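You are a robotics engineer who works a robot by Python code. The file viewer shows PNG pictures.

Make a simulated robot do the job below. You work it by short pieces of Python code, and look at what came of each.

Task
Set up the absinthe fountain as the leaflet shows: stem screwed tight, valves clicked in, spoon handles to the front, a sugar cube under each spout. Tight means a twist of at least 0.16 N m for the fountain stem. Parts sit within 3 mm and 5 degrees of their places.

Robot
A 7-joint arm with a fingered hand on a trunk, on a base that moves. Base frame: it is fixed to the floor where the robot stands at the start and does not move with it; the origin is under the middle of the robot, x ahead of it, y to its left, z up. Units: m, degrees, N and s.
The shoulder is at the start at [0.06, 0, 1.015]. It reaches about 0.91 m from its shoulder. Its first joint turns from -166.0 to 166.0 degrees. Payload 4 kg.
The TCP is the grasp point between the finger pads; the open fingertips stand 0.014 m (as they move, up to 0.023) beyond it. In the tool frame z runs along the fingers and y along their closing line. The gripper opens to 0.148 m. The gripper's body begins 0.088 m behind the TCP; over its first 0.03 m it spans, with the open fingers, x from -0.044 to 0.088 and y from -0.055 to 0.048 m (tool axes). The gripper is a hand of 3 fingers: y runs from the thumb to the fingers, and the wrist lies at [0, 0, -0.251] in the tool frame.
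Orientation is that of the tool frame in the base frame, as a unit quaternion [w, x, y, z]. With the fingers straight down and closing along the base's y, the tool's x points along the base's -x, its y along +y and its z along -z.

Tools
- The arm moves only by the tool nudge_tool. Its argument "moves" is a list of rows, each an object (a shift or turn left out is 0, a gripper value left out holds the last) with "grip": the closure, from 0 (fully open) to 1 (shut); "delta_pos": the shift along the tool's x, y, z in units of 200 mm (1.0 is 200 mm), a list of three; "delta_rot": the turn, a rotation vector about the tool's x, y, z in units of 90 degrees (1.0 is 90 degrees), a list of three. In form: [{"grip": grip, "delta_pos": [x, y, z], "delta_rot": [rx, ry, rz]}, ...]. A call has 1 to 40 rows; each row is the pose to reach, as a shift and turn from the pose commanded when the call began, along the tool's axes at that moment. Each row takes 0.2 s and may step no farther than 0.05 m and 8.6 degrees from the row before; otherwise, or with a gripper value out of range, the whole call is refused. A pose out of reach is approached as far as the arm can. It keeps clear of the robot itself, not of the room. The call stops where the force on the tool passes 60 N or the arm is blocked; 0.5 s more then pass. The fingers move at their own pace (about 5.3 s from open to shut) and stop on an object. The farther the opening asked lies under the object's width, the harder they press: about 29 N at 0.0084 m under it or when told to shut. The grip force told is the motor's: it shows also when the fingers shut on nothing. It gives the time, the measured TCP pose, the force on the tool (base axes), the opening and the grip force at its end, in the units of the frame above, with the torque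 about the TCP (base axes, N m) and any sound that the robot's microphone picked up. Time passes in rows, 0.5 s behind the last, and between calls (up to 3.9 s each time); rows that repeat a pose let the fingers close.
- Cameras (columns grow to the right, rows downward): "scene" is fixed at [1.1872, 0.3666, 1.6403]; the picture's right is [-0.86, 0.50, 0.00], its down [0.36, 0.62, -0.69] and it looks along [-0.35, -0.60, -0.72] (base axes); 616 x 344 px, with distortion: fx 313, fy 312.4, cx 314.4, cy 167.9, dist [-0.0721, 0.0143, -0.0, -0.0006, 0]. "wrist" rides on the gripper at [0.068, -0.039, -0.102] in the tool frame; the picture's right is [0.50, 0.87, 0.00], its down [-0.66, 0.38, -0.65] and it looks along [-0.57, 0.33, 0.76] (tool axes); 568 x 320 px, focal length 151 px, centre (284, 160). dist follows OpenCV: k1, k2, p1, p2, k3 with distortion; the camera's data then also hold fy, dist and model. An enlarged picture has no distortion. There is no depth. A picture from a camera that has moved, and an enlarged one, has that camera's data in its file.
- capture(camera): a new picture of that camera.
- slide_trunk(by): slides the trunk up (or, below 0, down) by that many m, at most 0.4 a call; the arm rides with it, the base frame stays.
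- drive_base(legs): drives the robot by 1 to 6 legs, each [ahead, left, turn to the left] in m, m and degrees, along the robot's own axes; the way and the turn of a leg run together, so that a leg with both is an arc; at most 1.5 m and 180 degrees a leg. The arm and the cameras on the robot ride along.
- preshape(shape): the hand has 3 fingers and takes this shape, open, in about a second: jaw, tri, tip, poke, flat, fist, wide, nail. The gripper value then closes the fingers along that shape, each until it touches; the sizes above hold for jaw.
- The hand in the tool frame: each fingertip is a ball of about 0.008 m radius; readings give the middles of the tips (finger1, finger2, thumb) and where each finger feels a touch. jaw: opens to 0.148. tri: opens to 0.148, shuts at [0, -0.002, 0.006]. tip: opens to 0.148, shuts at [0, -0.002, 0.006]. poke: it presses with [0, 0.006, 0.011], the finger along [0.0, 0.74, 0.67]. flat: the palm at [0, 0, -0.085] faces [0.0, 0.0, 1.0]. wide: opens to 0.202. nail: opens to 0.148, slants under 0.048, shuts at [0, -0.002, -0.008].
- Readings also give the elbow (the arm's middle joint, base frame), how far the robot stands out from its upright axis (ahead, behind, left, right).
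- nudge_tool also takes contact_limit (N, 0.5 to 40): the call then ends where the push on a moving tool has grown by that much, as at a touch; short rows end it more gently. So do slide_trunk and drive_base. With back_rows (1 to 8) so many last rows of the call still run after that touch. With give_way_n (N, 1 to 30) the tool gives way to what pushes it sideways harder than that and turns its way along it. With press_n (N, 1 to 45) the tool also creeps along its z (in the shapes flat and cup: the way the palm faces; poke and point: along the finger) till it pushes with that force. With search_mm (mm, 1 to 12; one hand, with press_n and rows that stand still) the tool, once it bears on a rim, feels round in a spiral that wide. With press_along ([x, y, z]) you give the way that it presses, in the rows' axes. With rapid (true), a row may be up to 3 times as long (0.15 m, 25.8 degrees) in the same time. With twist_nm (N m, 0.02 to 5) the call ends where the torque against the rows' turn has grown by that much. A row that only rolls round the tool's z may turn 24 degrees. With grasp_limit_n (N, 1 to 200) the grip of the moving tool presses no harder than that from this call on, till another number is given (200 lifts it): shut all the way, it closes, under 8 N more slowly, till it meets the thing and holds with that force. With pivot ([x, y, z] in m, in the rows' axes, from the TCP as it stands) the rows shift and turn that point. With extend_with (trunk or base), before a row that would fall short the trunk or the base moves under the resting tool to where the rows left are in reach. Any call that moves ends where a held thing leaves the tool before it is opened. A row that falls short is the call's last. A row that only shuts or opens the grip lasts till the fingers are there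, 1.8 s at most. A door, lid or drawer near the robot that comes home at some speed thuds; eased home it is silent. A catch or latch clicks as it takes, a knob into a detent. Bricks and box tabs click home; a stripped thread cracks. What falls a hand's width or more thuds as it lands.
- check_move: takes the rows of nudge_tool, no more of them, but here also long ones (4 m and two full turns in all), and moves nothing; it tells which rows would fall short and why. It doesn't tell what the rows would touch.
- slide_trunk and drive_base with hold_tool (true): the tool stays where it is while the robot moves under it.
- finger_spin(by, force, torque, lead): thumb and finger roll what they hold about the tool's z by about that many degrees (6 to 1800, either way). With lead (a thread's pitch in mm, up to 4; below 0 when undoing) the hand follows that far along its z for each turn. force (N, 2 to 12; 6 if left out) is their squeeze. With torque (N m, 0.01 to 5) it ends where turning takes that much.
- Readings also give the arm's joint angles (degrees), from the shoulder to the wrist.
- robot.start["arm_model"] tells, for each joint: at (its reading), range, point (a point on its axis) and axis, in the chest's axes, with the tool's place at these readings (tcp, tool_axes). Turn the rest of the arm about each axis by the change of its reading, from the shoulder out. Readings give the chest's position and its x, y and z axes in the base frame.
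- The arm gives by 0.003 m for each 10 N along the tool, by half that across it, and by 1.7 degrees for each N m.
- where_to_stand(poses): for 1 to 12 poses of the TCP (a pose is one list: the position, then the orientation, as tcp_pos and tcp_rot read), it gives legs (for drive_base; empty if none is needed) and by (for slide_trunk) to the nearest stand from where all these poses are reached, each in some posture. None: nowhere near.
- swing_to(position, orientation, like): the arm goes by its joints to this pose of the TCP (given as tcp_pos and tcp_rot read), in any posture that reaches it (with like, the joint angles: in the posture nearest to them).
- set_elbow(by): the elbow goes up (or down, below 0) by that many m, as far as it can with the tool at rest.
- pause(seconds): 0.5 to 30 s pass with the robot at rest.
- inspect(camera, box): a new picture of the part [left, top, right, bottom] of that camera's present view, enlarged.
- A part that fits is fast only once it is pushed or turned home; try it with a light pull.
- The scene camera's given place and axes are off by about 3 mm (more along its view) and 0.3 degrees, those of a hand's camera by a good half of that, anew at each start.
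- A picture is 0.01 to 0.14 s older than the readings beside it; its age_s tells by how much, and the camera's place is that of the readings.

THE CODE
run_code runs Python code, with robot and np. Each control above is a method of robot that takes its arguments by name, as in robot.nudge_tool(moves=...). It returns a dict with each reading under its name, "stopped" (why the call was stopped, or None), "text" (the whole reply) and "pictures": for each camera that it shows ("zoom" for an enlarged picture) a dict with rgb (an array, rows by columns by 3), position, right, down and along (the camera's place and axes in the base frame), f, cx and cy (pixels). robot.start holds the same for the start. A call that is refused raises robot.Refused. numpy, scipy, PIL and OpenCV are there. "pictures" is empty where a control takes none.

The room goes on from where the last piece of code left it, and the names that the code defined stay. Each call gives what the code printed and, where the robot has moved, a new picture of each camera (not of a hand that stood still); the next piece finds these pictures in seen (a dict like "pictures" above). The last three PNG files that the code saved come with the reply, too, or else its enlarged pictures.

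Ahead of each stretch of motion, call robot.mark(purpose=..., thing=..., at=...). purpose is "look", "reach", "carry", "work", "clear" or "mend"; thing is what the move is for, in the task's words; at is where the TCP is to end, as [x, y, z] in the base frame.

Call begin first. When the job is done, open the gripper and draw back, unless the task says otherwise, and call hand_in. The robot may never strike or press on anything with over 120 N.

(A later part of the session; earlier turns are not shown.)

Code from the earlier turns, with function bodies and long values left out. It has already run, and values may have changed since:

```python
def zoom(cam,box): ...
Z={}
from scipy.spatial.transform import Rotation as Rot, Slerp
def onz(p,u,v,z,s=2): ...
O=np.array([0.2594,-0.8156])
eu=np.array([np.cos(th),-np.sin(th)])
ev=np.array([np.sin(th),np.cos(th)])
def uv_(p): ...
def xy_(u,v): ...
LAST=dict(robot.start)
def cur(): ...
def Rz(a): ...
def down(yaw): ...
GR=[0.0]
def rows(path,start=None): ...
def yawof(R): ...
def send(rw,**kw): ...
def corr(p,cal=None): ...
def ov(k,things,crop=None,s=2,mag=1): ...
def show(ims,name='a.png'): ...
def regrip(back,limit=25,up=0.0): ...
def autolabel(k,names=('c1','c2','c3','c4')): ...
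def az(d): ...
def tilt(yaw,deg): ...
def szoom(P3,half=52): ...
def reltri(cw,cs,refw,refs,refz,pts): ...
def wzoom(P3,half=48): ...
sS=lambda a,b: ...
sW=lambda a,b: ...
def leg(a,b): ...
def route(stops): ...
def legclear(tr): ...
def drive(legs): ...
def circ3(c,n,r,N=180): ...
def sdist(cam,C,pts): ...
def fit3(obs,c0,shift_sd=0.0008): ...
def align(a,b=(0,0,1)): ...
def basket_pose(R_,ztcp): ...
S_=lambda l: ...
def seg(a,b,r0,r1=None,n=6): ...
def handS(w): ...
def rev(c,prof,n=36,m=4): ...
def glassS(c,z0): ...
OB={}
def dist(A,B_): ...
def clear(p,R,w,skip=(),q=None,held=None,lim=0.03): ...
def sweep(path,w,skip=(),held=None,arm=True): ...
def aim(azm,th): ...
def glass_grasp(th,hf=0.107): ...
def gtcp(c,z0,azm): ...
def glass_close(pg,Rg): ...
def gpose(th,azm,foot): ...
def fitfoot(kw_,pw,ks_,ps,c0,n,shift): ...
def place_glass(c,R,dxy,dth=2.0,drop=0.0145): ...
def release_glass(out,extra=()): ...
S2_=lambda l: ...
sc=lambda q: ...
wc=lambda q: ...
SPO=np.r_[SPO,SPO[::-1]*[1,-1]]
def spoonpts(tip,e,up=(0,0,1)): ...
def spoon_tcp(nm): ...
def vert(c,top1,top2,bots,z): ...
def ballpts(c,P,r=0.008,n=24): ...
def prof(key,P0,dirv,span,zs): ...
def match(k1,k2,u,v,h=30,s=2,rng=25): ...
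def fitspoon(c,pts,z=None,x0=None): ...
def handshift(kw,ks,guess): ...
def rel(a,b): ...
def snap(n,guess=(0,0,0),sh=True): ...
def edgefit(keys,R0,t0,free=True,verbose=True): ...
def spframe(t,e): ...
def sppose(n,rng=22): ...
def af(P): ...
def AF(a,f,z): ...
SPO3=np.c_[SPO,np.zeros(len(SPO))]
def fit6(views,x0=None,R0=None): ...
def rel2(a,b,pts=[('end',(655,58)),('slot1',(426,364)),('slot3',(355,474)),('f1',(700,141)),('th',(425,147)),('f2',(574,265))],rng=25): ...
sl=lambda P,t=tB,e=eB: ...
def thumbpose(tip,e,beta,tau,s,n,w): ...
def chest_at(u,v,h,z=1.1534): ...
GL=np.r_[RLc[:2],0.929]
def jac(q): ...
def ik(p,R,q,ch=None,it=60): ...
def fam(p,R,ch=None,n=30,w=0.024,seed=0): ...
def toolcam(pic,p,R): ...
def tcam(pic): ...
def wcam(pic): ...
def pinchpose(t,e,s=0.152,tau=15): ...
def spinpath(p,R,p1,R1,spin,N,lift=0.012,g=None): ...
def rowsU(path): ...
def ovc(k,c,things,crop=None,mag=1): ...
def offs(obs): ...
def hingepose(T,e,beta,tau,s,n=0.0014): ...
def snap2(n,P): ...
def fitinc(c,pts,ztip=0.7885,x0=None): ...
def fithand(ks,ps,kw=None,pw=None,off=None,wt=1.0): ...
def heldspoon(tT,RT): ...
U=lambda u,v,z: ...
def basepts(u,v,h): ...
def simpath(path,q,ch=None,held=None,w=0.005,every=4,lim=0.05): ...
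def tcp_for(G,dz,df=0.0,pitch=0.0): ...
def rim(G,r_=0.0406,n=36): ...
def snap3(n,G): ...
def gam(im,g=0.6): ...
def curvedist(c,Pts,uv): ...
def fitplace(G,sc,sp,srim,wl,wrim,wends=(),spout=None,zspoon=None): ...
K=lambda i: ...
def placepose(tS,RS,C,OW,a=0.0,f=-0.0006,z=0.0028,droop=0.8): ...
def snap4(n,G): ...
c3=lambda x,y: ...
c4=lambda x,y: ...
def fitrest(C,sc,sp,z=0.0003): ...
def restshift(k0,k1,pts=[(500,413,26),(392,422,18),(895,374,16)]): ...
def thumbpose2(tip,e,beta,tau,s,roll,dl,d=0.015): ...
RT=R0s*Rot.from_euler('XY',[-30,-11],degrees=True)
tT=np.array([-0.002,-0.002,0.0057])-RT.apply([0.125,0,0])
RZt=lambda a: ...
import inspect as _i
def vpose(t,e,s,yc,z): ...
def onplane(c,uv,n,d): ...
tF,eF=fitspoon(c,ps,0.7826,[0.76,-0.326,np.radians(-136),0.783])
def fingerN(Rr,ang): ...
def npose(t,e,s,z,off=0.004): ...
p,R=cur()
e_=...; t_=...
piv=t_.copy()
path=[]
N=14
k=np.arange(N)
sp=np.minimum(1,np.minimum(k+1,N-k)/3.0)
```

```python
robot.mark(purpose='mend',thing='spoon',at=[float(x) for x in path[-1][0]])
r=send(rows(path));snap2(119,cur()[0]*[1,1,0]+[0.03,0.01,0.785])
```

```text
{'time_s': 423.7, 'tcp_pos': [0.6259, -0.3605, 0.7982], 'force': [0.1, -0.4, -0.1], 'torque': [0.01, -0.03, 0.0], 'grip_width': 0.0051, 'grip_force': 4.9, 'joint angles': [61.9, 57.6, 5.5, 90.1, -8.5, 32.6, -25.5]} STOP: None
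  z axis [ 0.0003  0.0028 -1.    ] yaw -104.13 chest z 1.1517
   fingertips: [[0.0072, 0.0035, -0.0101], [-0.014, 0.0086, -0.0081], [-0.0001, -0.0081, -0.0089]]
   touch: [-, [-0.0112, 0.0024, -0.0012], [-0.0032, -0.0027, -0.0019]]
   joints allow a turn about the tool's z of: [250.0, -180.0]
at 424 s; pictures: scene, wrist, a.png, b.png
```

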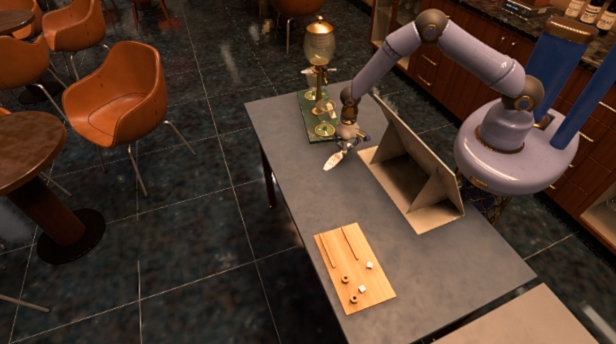

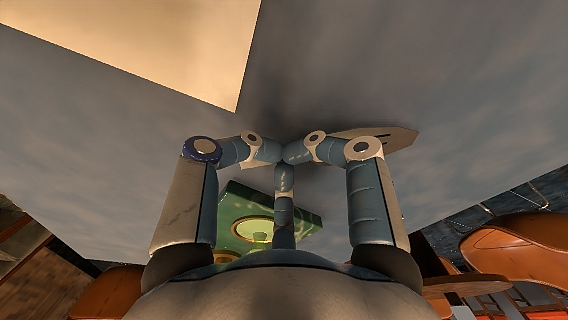

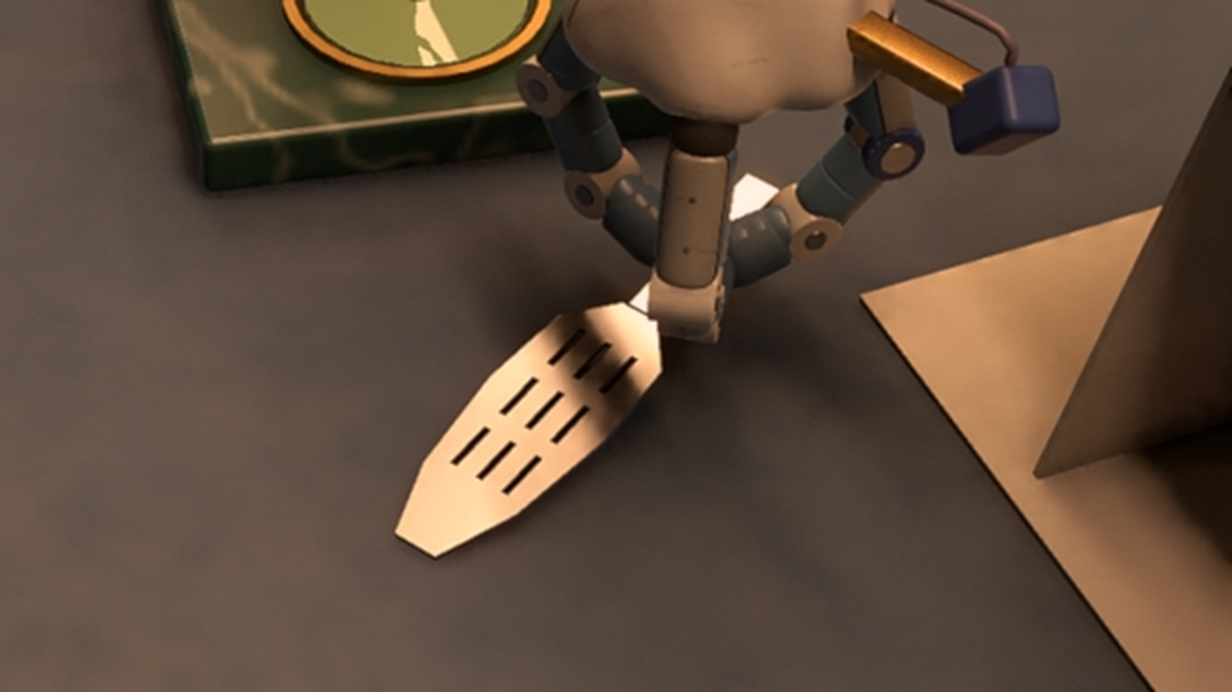

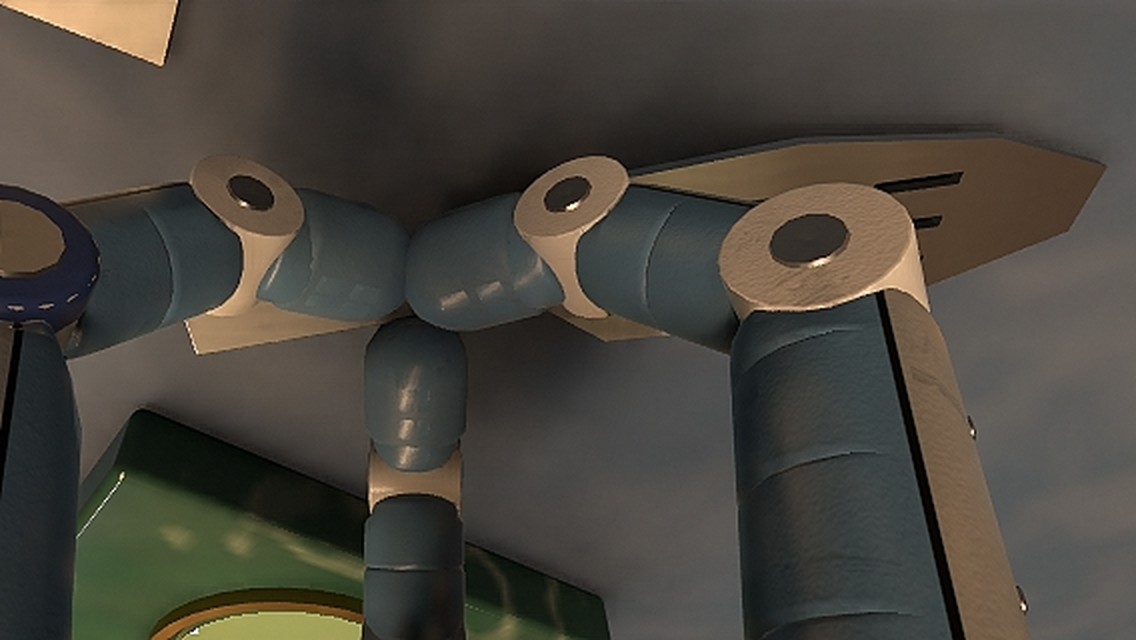

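```python
c=corr(Z['s119']);p,R=cur()
T0=(onz(c,396,533,0.7825)+onz(c,436,557,0.7825))/2;print(T0,uv_(T0),uv_(p),az(p-T0),np.linalg.norm((p-T0)[:2]))
print('leaflet base',uv_(onz(c,861,294,0.782)),uv_(onz(c,1160,206,0.782)),uv_(onz(c,1036,475,0.782)))
cw=wcam(seen['wrist']);print('wrist: leaflet base',uv_(onz(cw,236,111,0.782,1)),uv_(onz(cw,260,1,0.782,1)),'plinth',uv_(onz(cw,233,180,0.7805,1)))
Lf=OB['leaflet'];uvL=np.array([uv_(x[:3]) for x in Lf]);m=uvL[:,1]<uvL[:,1].min()+0.006
print(np.c_[uvL[m],Lf[m,2:]][::3].round(3))
Z['e0']=szoom(U(0.05,0.36,0.78),52);show([gam(ov('e0',[np.array([U(0,v,0.7805) for v in np.arange(0.1,0.6,0.02)]),Lf[m,:3]]))],'a.png')
show([gam(ov(seen['wrist'],[np.array([U(0,v,0.7805) for v in np.arange(0.1,0.6,0.02)]),Lf[m,:3][Lf[m,2]<0.9]]))],'b.png')
```

```text
[ 0.7424 -0.3244  0.7825] [0.4119 0.5522] [0.3013 0.5006] -162.7765510976431 0.12196661684656339
leaflet base [0.2525 0.5087] [0.1533 0.5084] [0.242  0.5925]
wrist: leaflet base [0.2547 0.5095] [0.2534 0.5774] plinth [0.2695 0.4217]
[[0.062 0.505 0.78  0.003]
 [0.096 0.505 0.84  0.003]
 [0.13  0.505 0.901 0.003]
 [0.164 0.505 0.961 0.003]
 [0.199 0.505 1.022 0.003]]
at 424 s; pictures: a.png, b.png
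```

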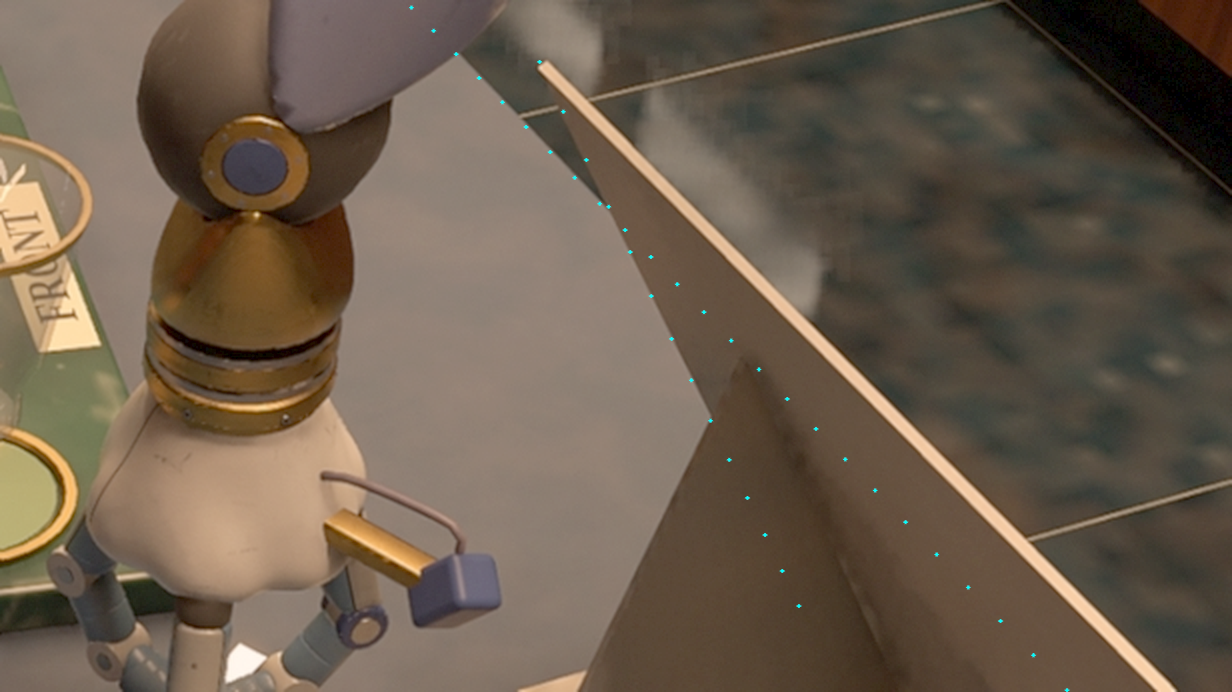

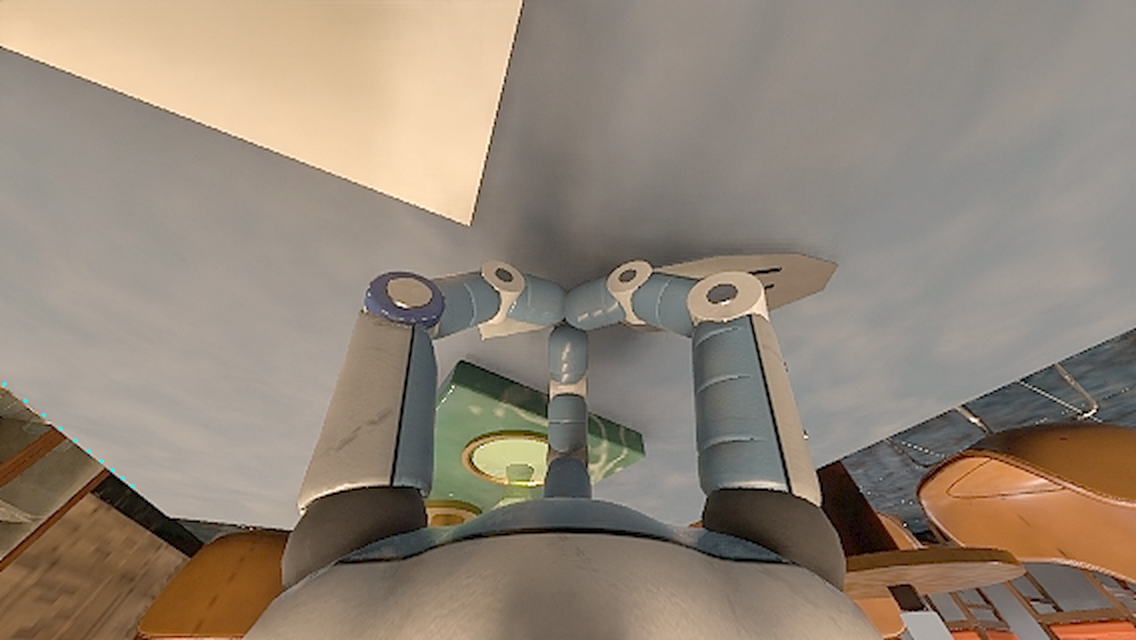

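```python
from scipy.interpolate import BSpline
p,R=cur();qn=np.array(LAST['joint angles'])
gT=0.0068*np.array([-0.866,0.5,0])   # handle centre in tool frame
G0=p+R.apply(gT);print(uv_(G0),az(G0-T0))
def dragpath(ctrl,h=0.030,tiltmax=13,step=0.006):
    C=np.array([G0[:2]]+[xy_(*c_) for c_ in ctrl]);n=len(C);kn=np.r_[[0]*3,np.linspace(0,1,n-2),[1]*3];P=BSpline(kn,C,3)(np.linspace(0,1,800))
    S=np.r_[0,np.cumsum(np.linalg.norm(np.diff(P,axis=0),axis=1))];T=T0[:2].copy();out=[];a0=az(G0-T0);sm=lambda x:(lambda y:y*y*(3-2*y))(np.clip(x,0,1))
    for Pi,s in zip(P,S):
        up_=sm(s/0.04);dn=1-sm((s-(S[-1]-0.11))/0.11);hh=(0.019+(h-0.019)*up_)*dn+0.003*(1-dn);L=np.sqrt(0.1235**2-hh**2)
        d=(Pi-T)/np.linalg.norm(Pi-T);T=Pi-L*d;e=np.r_[d,0];da=(az(e)-a0+180)%360-180
        Rh=Rot.from_rotvec(np.cross(e,[0,0,1])*np.radians(tiltmax*up_*dn))*Rz(da)*down(yawof(R))
        out.append((np.r_[Pi,0.7793+hh]-Rh.apply(gT),Rh,np.r_[T,0.7825],e,hh))
    N=int(np.ceil(S[-1]/step))+3;k=np.arange(N);sp=np.minimum(1,np.minimum(k+1,N-k)/4.0)
    return [out[min(799,np.searchsorted(S,f*S[-1]))] for f in np.cumsum(sp)/sp.sum()]
def spoonclear(D):
    best=[1,1]
    oo=np.concatenate([np.linspace(SPO[i],SPO[(i+1)%14],8) for i in range(14)])
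    for _,_,T,e,hh in D:
        P=T+oo[:,:1]*(e*np.sqrt(1-(hh/0.1235)**2)+[0,0,hh/0.1235])+oo[:,1:]*np.cross([0,0,1],e);A=af(P)
        d=np.sqrt(np.maximum(0,np.abs(A[:,0])-0.189)**2+np.maximum(0,np.abs(A[:,1])-0.075)**2+np.maximum(0,P[:,2]-0.002-0.7992)**2).min()
        W=np.array([uv_(x) for x in P]);d2=np.sqrt(np.maximum(0,W[:,0]-0.253)**2+np.maximum(0,0.508-W[:,1])**2+np.maximum(0,P[:,2]-0.785)**2).min()
        best=[min(best[0],d),min(best[1],d2)]
    return np.round(np.array(best)*1000,1)
for ctrl,h,tm in (([(0.255,0.478),(0.205,0.44),(0.16,0.36),(0.09,0.32),(0.02,0.325),(-0.022,0.338)],0.03,14),([(0.255,0.478),(0.205,0.44),(0.16,0.36),(0.09,0.32),(0.02,0.325),(-0.022,0.338)],0.04,19),([(0.26,0.478),(0.215,0.435),(0.17,0.355),(0.09,0.32),(0.02,0.325),(-0.022,0.338)],0.035,16)):
    D=dragpath(ctrl,h,tm);print(len(D),'spoon-plinth,leafletbase',spoonclear(D),'end',uv_(D[-1][2]),az(D[-1][3]))
    qe=simpath([(d[0],d[1],1) for d in D],qn,w=0.01,every=16,lim=0.05)
```

```text
[0.3041 0.4944] -159.5905955718572
69 spoon-plinth,leafletbase [13.5 20.6] end [0.0993 0.3608] -177.14786842237743
0 [ 62.  58.   5.  90.  -8.  33. -25.] 0.0
16 [ 58.  56.  -5.  93. -15.  37. -23.] 0.0
32 [ 70.  56.  -3.  93. -22.  32. -40.] 0.0
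48 [ 80.  56.  -4.  92. -20.  32. -44.] 0.0
64 [102.  57.   5.  96. -10.  27. -50.] 0.1
68 [104.  57.   5.  98.  -9.  26. -50.] 0.0
{'f2-plinth': (23.7, 13), 'body-leaflet': (5.2, 22), 'arm-leaflet': (-1.0, 22), 'f2-gL': (48.7, 9), 'body-gL': (32.4, 21), 'f1-plinth': (48.8, 16), 'cam-leaflet': (-4.2, 27)}
69 spoon-plinth,leafletbase [14.1 23. ] end [0.0994 0.3605] -177.2884980919759
0 [ 62.  58.   5.  90.  -8.  33. -25.] 0.0
16 [ 53.  56.  -8.  92. -17.  41. -19.] 0.0
32 [ 64.  55.  -7.  94. -24.  33. -35.] 0.0
48 [ 74.  56.  -8.  93. -23.  33. -39.] 0.0
64 [102.  57.   4.  96. -10.  27. -50.] 0.1
68 [104.  57.   5.  98.  -9.  26. -50.] 0.0
{'f2-plinth': (31.5, 13), 'body-leaflet': (7.3, 24), 'arm-leaflet': (2.8, 26), 'f2-gL': (46.6, 10), 'body-gL': (30.8, 22), 'cam-leaflet': (-4.2, 28), 'th-leaflet': (49.6, 17)}
69 spoon-plinth,leafletbase [ 6.4 26.2] end [0.0998 0.358 ] -178.46417433430508
0 [ 62.  58.   5.  90.  -9.  33. -25.] 0.0
16 [ 56.  56.  -6.  92. -17.  39. -23.] 0.0
32 [ 68.  56.  -4.  91. -23.  33. -40.] 0.0
48 [ 77.  56.  -6.  91. -20.  33. -41.] 0.0
64 [102.  57.   4.  96.  -9.  27. -49.] 0.1
68 [104.  56.   4.  98.  -8.  26. -49.] 0.0
{'f2-plinth': (24.5, 13), 'body-leaflet': (12.9, 22), 'arm-leaflet': (6.1, 23), 'f2-gL': (42.3, 14), 'body-gL': (23.7, 23), 'f1-plinth': (42.9, 17), 'cam-leaflet': (3.8, 26)}
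at 424 s; pictures: none, as the robot has not moved
```

```python
from scipy.optimize import minimize
from scipy.spatial import cKDTree
import time
LE=np.array([U(0.062+0.148*f,0.505,0.78+0.262*f) for f in np.linspace(0,1,90)]);TL=cKDTree(np.r_[OB['leaflet'][:,:3],LE])
HSn=handS(0.01)
oo=np.concatenate([np.linspace(SPO[i],SPO[(i+1)%14],6) for i in range(14)])
def dragpath(ctrl,h=0.030,tiltmax=13,step=0.006,M=300):
    C=np.array([G0[:2]]+[xy_(*c_) for c_ in ctrl]);n=len(C);kn=np.r_[[0]*3,np.linspace(0,1,n-2),[1]*3];P=BSpline(kn,C,3)(np.linspace(0,1,M))
    S=np.r_[0,np.cumsum(np.linalg.norm(np.diff(P,axis=0),axis=1))];T=T0[:2].copy();a0=az(G0-T0);sm=lambda x:(lambda y:y*y*(3-2*y))(np.clip(x,0,1))
    up_=sm(S/0.06);dn=1-sm((S-(S[-1]-0.13))/0.13);H=(0.019+(h-0.019)*up_)*dn+0.003*(1-dn);L=np.sqrt(0.1235**2-H**2);TT=[];EE=[]
    for Pi,l in zip(P,L):
        d=(Pi-T)/np.hypot(*(Pi-T));T=Pi-l*d;TT.append(T);EE.append(d)
    N=int(np.ceil(S[-1]/step))+3;k=np.arange(N);sp=np.minimum(1,np.minimum(k+1,N-k)/4.0);out=[]
    for f in np.cumsum(sp)/sp.sum():
        i=min(M-1,np.searchsorted(S,f*S[-1]));e=np.r_[EE[i],0];da=(az(e)-a0+180)%360-180
        Rh=Rot.from_rotvec(np.array([e[1],-e[0],0])*np.radians(tiltmax*up_[i]*dn[i]))*down(YW0+da)
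        out.append((np.r_[P[i],0.7793+H[i]]-Rh.apply(gT),Rh,np.r_[TT[i],0.7825],e,H[i]))
    return out
YW0=yawof(R)
def score(x,verbose=False):
    ctrl=list(x[:8].reshape(4,2))+[(0.02,0.31),(-0.022,0.325)];h=np.clip(x[8],0.02,0.06);tm=np.clip(x[9]*400,np.degrees(np.arcsin(h/0.1235))-9,np.degrees(np.arcsin(h/0.1235))+3)
    D=dragpath(ctrl,h,tm,0.01,200)[:30];c=dict(sp=[],lb=[],cam=[],body=[],gl=[],fp=[])
    for p_,R_,T,e,hh in D:
        P=T+oo[:,:1]*(e*np.sqrt(1-(hh/0.1235)**2)+[0,0,hh/0.1235])+oo[:,1:]*np.array([-e[1],e[0],0]);A=af(P)
        c['sp'].append(np.sqrt(np.maximum(0,np.abs(A[:,0])-0.189)**2+np.maximum(0,np.abs(A[:,1])-0.075)**2+np.maximum(0,P[:,2]-0.002-0.7992)**2).min()+0.006)
        W=np.c_[(P[:,:2]-O)@eu,(P[:,:2]-O)@ev];c['lb'].append(np.sqrt(np.maximum(0,W[:,0]-0.253)**2+np.maximum(0,0.508-W[:,1])**2+np.maximum(0,P[:,2]-0.785)**2).min()+0.006)
        M_=R_.as_matrix()
        for k,b in (('cam',0),('body',0.006)):
            Q=p_+HSn[k][:,:3]@M_.T;c[k].append((TL.query(Q)[0]-HSn[k][:,3]).min()-0.003+b)
        Q=p_+np.r_[HSn['body'],HSn['f2']][:,:3]@M_.T;rr=np.r_[HSn['body'],HSn['f2']][:,3]
        c['gl'].append((np.hypot(np.maximum(0,np.linalg.norm(Q[:,:2]-GL[:2],axis=1)-0.043),np.maximum(0,Q[:,2]-0.93))-rr).min())
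    c={k:min(v) for k,v in c.items() if v}
    if verbose: print({k:round(v*1000,1) for k,v in c.items()},np.round(ctrl,3).tolist(),h,tm);return ctrl,h,tm
    v=np.array(list(c.values()));C=np.array([uv_(G0)]+ctrl)
    return 0.003*np.log(np.exp(-v/0.003).sum())+0.4*(np.diff(C,2,axis=0)**2).sum()
t0_=time.time()
x0=np.array([0.26,0.478,0.215,0.435,0.17,0.355,0.09,0.31,0.04,0.04])
res=minimize(score,x0,method='Nelder-Mead',options=dict(maxfev=700,initial_simplex=np.r_[[x0],x0+0.015*np.eye(10)]));print(time.time()-t0_)
ctrl,h,tm=score(res.x,True)
```

```text
11.022675037384033
{'sp': np.float64(9.5), 'lb': np.float64(31.8), 'cam': np.float64(9.9), 'body': np.float64(20.0), 'gl': np.float64(17.6)} [[0.261, 0.476], [0.22, 0.427], [0.171, 0.36], [0.095, 0.32], [0.02, 0.31], [-0.022, 0.325]] 0.02 12.319711486344334
at 424 s; pictures: none, as the robot has not moved
```

```python
def cem(f,m,s,it=30,n=50,seed=0):
    rs=np.random.RandomState(seed);C=np.diag(s**2);best=(1e9,m)
    for _ in range(it):
        Xs=rs.multivariate_normal(m,C,n);v=np.array([f(x) for x in Xs]);i=np.argsort(v)[:10]
        if v[i[0]]<best[0]: best=(v[i[0]],Xs[i[0]])
        d=Xs[i]-m;C=0.6*C+0.4*d.T@d/10;m=Xs[i].mean(0)
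    return best
src=_i.getsource(score).replace('0.4*(np','0.08*(np');exec(src)
for x0 in (np.array([0.24,0.49,0.23,0.42,0.17,0.36,0.09,0.33,0.03,0.04]),np.array([0.22,0.51,0.24,0.42,0.17,0.36,0.09,0.33,0.05,0.065])):
    b=cem(score,x0,np.r_[[0.02]*8,0.006,0.008],it=26,n=40);print(b[0]);score(b[1],True)
```

```text
-0.007170821795993455
{'sp': np.float64(9.8), 'lb': np.float64(30.6), 'cam': np.float64(9.8), 'body': np.float64(18.3), 'gl': np.float64(19.1)} [[0.24, 0.465], [0.203, 0.399], [0.159, 0.352], [0.09, 0.318], [0.02, 0.31], [-0.022, 0.325]] 0.02 12.319711486344334
-0.006912351721860578
{'sp': np.float64(9.6), 'lb': np.float64(29.6), 'cam': np.float64(9.9), 'body': np.float64(18.1), 'gl': np.float64(19.3)} [[0.258, 0.479], [0.212, 0.423], [0.169, 0.348], [0.098, 0.309], [0.02, 0.31], [-0.022, 0.325]] 0.02 12.319711486344334
at 424 s; pictures: none, as the robot has not moved
```

```python
ctrl=[[0.256, 0.482], [0.210, 0.425], [0.168, 0.349], [0.098, 0.309], [0.02, 0.31], [-0.022, 0.325]]
D=dragpath(ctrl,0.021,12,0.005,800);print(len(D),spoonclear(D),'end',uv_(D[-1][2]),az(D[-1][3]))
print([(i,spoonclear([d])[0],clear(d[0],d[1],0.01,lim=0.05).get('cam-leaflet')) for i,d in enumerate(D[:45]) if i%3==0])
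qe=simpath([(d[0],d[1],1) for d in D],qn,w=0.01,every=16,lim=0.05)
```

```text
84 [ 5.5 22. ] end [0.0993 0.3479] -177.13313029740672
[(0, np.float64(46.7), None), (3, np.float64(43.8), None), (6, np.float64(42.9), None), (9, np.float64(42.6), None), (12, np.float64(40.7), None), (15, np.float64(37.5), None), (18, np.float64(26.9), 46.0), (21, np.float64(16.6), 35.1), (24, np.float64(11.5), 24.4), (27, np.float64(7.7), 13.2), (30, np.float64(5.5), 7.1), (33, np.float64(5.9), 11.6), (36, np.float64(6.3), 22.1), (39, np.float64(9.8), 33.5), (42, np.float64(15.0), 46.1)]
0 [ 62.  58.   5.  90.  -8.  33. -25.] 0.0
16 [ 58.  57.  -3.  92. -14.  36. -23.] 0.0
32 [ 68.  57.  -2.  91. -20.  33. -39.] 0.0
48 [ 78.  59.  -0.  88. -22.  33. -49.] 0.0
64 [ 88.  59.   0.  88. -17.  33. -49.] 0.0
80 [104.  58.   5.  94.  -9.  29. -51.] 0.0
83 [104.  58.   5.  94.  -8.  28. -51.] 0.0
{'f2-plinth': (14.3, 16), 'body-leaflet': (9.7, 23), 'arm-leaflet': (-1.1, 24), 'body-gL': (24.3, 27), 'f2-gL': (47.1, 18), 'f1-plinth': (40.7, 21), 'th-plinth': (49.5, 16), 'cam-leaflet': (7.1, 30)}
at 424 s; pictures: none, as the robot has not moved
```

```python
robot.mark(purpose='mend',thing='spoon',at=[float(x) for x in D[-1][0]])
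r=send(rows([(d[0],d[1],1.0) for d in D[:23]]),contact_limit=3.5)
Z['s120']=szoom(U(0.26,0.47,0.83),52);Z['w120']=zoom('wrist',[200,90,440,225])
show([gam(ov('s120',[D[22][2][None]]))],'a.png');show([gam(ov('w120',[D[22][2][None]]))],'b.png')
```

```text
{'time_s': 428.7, 'tcp_pos': [0.5334, -0.4085, 0.8007], 'force': [0.1, -0.8, -0.9], 'torque': [0.01, 0.03, 0.07], 'grip_width': 0.006, 'grip_force': 3.0, 'joint angles': [61.7, 56.6, -3.1, 93.4, -16.5, 33.5, -29.5]} STOP: None
  z axis [-0.1814 -0.0975 -0.9786] yaw -97.23 chest z 1.1517
   fingertips: [[0.0072, 0.0035, -0.0101], [-0.0148, 0.0082, -0.0076], [0.0, -0.0092, -0.0079]]
   touch: [-, [-0.0117, 0.0019, -0.0012], [-0.0039, -0.0043, -0.0007]]
   joints allow a turn about the tool's z of: [260.0, -170.0]
at 429 s; pictures: scene, wrist, a.png, b.png
```

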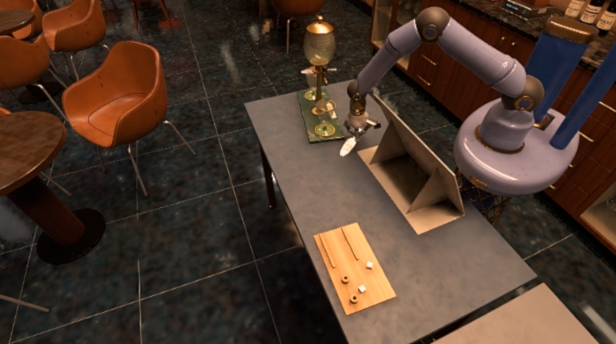

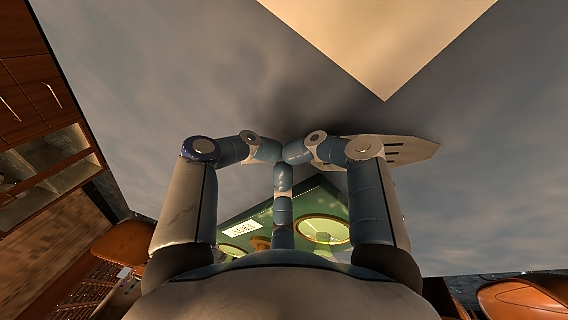

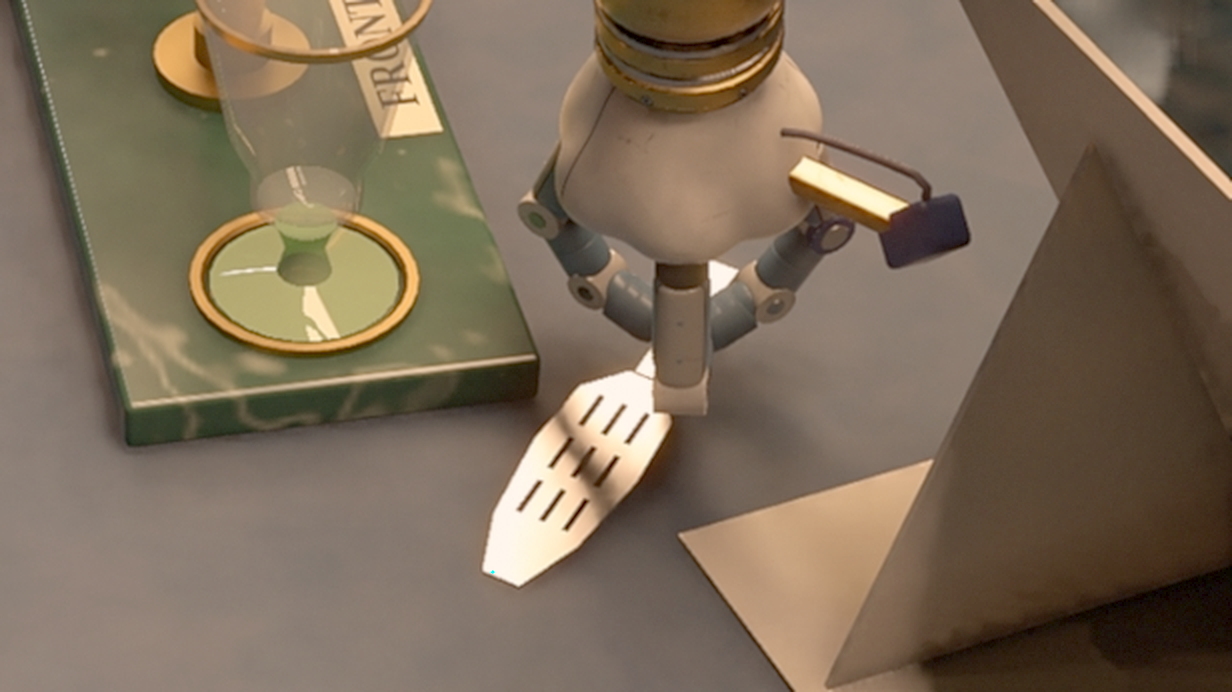

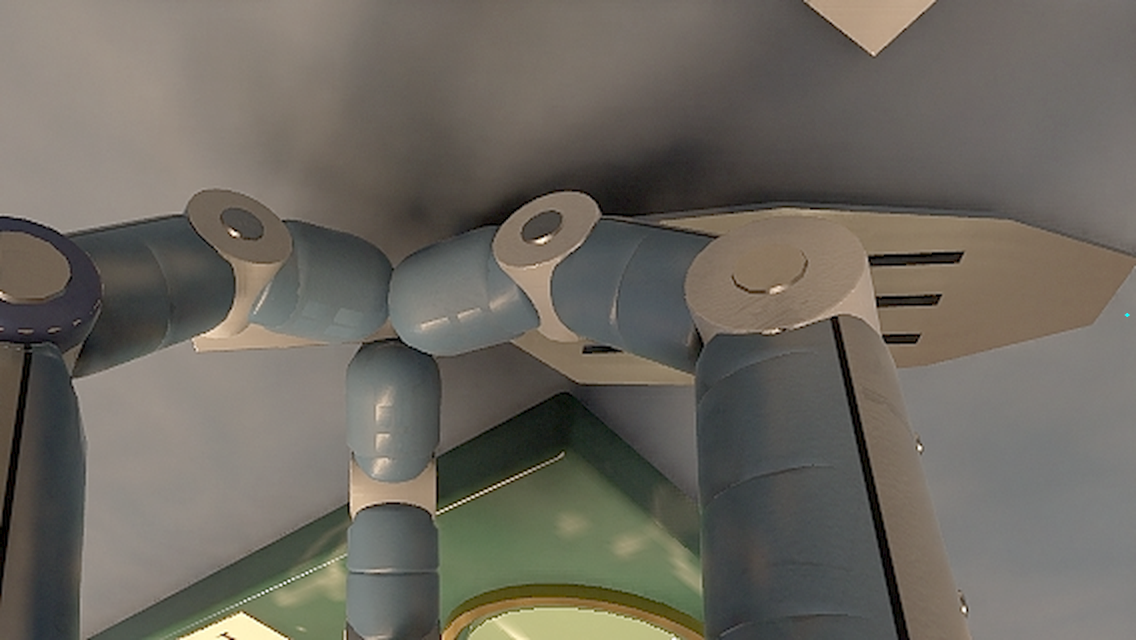

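```python
r=send(rows([(d[0],d[1],1.0) for d in D[23:63]]),contact_limit=3.5)
Z['s121']=szoom(U(0.11,0.35,0.80),52);Z['w121']=zoom('wrist',[200,90,460,236])
show([gam(ov('s121',[D[62][2][None]]))],'a.png');show([gam(ov('w121',[D[62][2][None]]))],'b.png')
```

```text
{'time_s': 437.3, 'tcp_pos': [0.3699, -0.5122, 0.7965], 'force': [-0.4, -0.2, 0.0], 'torque': [0.01, 0.0, 0.02], 'grip_width': 0.006, 'grip_force': 3.2, 'joint angles': [85.7, 59.2, -1.1, 87.2, -17.1, 33.4, -49.6]} STOP: None
  z axis [-0.1645 -0.0704 -0.9839] yaw -99.59 chest z 1.1517
   fingertips: [[0.0072, 0.0035, -0.0101], [-0.0148, 0.0082, -0.0076], [0.0, -0.0092, -0.0079]]
   touch: [-, [-0.012, 0.0024, -0.0008], [-0.0038, -0.0044, -0.0018]]
   joints allow a turn about the tool's z of: [280.0, -150.0]
at 437 s; pictures: scene, wrist, a.png, b.png
```

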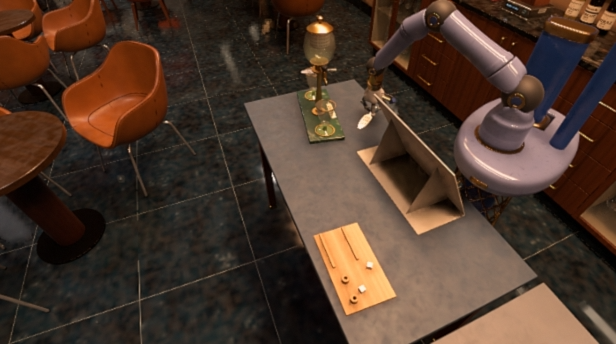

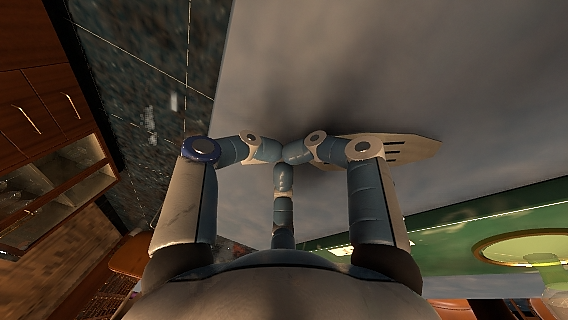

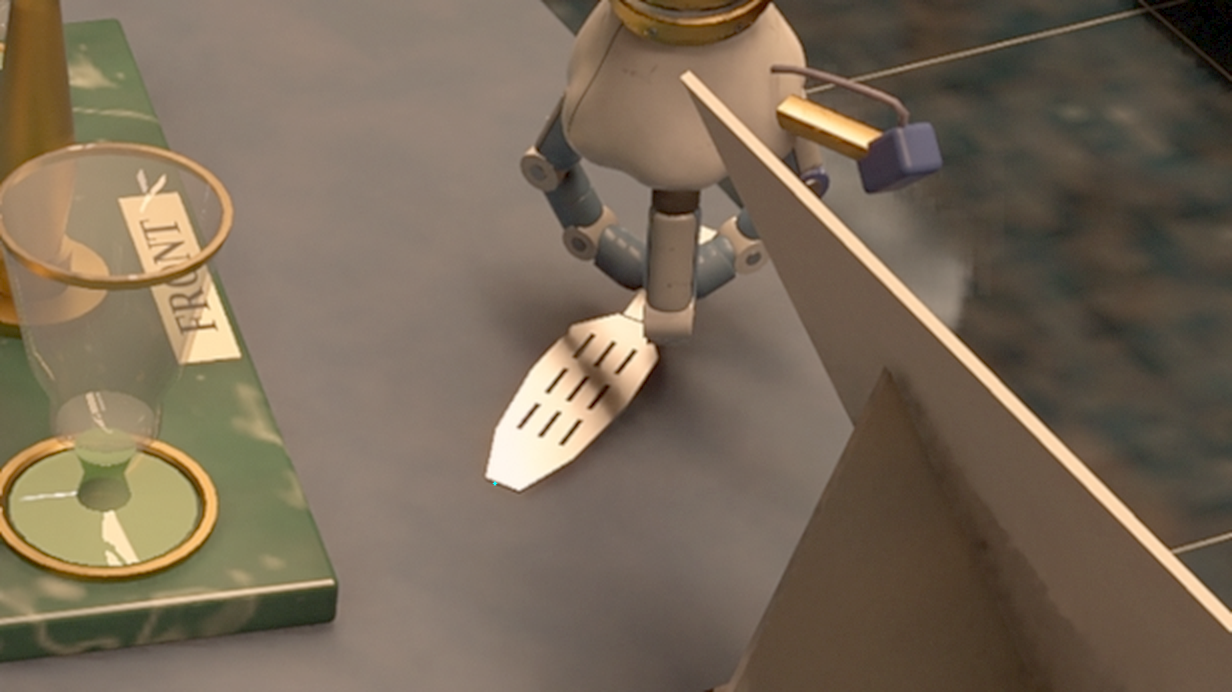

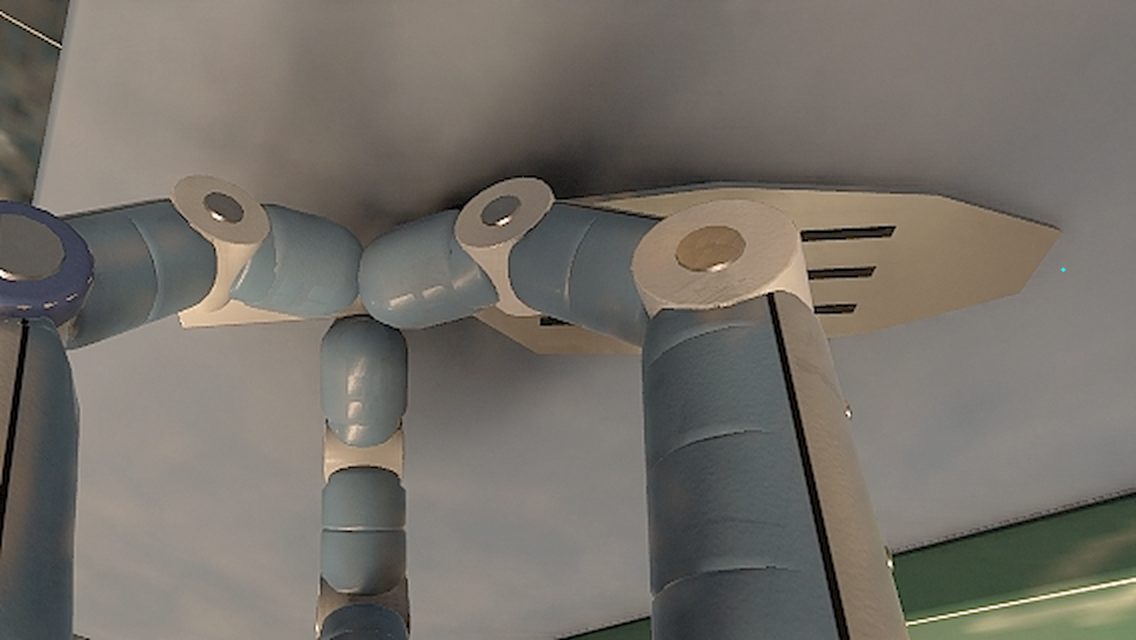

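```python
print(tT,RT.as_matrix().round(3));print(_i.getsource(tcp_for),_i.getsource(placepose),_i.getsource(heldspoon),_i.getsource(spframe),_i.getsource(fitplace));print(SPO3)
show([gam(ov('w109',[],(100,0,900,640))),gam(ov('w108',[],(100,0,900,640)))],'a.png');show([gam(ov('w93',[],(100,0,900,640))),gam(ov('w92',[],(100,0,900,640)))],'b.png');show([gam(ov('s109',[],(200,0,1100,688))),gam(ov('s93',[],(200,0,1100,688)))],'c.png')
```

```text
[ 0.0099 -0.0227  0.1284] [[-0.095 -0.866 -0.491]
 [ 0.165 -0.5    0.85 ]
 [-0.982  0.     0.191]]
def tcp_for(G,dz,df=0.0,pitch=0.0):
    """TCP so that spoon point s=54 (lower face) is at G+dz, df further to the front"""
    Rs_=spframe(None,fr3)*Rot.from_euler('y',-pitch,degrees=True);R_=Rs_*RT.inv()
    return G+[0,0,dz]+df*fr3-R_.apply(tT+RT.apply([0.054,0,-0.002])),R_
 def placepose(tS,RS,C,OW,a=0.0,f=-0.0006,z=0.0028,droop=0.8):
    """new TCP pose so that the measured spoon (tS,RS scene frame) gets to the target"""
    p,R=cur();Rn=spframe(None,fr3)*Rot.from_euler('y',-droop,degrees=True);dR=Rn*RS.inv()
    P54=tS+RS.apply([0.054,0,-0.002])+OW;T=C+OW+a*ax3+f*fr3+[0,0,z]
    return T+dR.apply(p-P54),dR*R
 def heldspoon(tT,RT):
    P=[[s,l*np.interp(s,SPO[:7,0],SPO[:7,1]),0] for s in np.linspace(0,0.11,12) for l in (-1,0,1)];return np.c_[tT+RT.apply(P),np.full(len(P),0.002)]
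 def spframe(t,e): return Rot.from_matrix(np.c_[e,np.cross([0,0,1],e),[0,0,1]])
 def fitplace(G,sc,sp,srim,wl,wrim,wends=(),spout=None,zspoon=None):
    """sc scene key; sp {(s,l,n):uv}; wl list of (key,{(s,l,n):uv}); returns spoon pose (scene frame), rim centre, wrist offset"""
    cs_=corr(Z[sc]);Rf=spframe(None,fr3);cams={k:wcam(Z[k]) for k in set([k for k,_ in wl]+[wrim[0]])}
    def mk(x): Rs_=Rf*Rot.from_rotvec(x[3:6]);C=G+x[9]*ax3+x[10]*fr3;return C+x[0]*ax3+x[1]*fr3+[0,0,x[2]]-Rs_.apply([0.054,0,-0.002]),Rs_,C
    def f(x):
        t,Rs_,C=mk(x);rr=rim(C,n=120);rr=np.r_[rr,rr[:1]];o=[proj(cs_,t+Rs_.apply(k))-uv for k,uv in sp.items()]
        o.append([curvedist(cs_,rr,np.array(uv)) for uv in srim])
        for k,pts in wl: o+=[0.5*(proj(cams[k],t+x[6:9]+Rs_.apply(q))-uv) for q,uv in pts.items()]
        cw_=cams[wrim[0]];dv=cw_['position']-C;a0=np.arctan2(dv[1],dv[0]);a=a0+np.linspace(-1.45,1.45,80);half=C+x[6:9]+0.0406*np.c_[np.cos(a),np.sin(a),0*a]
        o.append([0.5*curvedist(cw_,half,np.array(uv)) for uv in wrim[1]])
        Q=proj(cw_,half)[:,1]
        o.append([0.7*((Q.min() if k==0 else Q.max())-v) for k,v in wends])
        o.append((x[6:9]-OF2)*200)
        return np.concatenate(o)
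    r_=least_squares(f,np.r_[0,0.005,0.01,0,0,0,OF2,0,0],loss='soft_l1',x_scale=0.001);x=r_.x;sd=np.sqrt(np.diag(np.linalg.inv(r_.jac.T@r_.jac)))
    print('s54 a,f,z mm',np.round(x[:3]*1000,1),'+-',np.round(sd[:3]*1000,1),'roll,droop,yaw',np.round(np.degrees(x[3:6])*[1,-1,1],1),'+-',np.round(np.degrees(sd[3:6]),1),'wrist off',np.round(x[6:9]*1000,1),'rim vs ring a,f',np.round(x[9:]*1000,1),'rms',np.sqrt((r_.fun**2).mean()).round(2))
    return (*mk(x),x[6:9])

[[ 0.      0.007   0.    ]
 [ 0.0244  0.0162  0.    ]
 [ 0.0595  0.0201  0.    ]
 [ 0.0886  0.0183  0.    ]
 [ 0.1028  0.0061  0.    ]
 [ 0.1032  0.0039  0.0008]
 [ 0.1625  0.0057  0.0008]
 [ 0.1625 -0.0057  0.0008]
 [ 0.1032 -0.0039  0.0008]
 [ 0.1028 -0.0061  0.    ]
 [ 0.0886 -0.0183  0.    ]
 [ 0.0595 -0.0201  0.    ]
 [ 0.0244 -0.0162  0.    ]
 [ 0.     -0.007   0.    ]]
at 437 s; pictures: a.png, b.png, c.png
```

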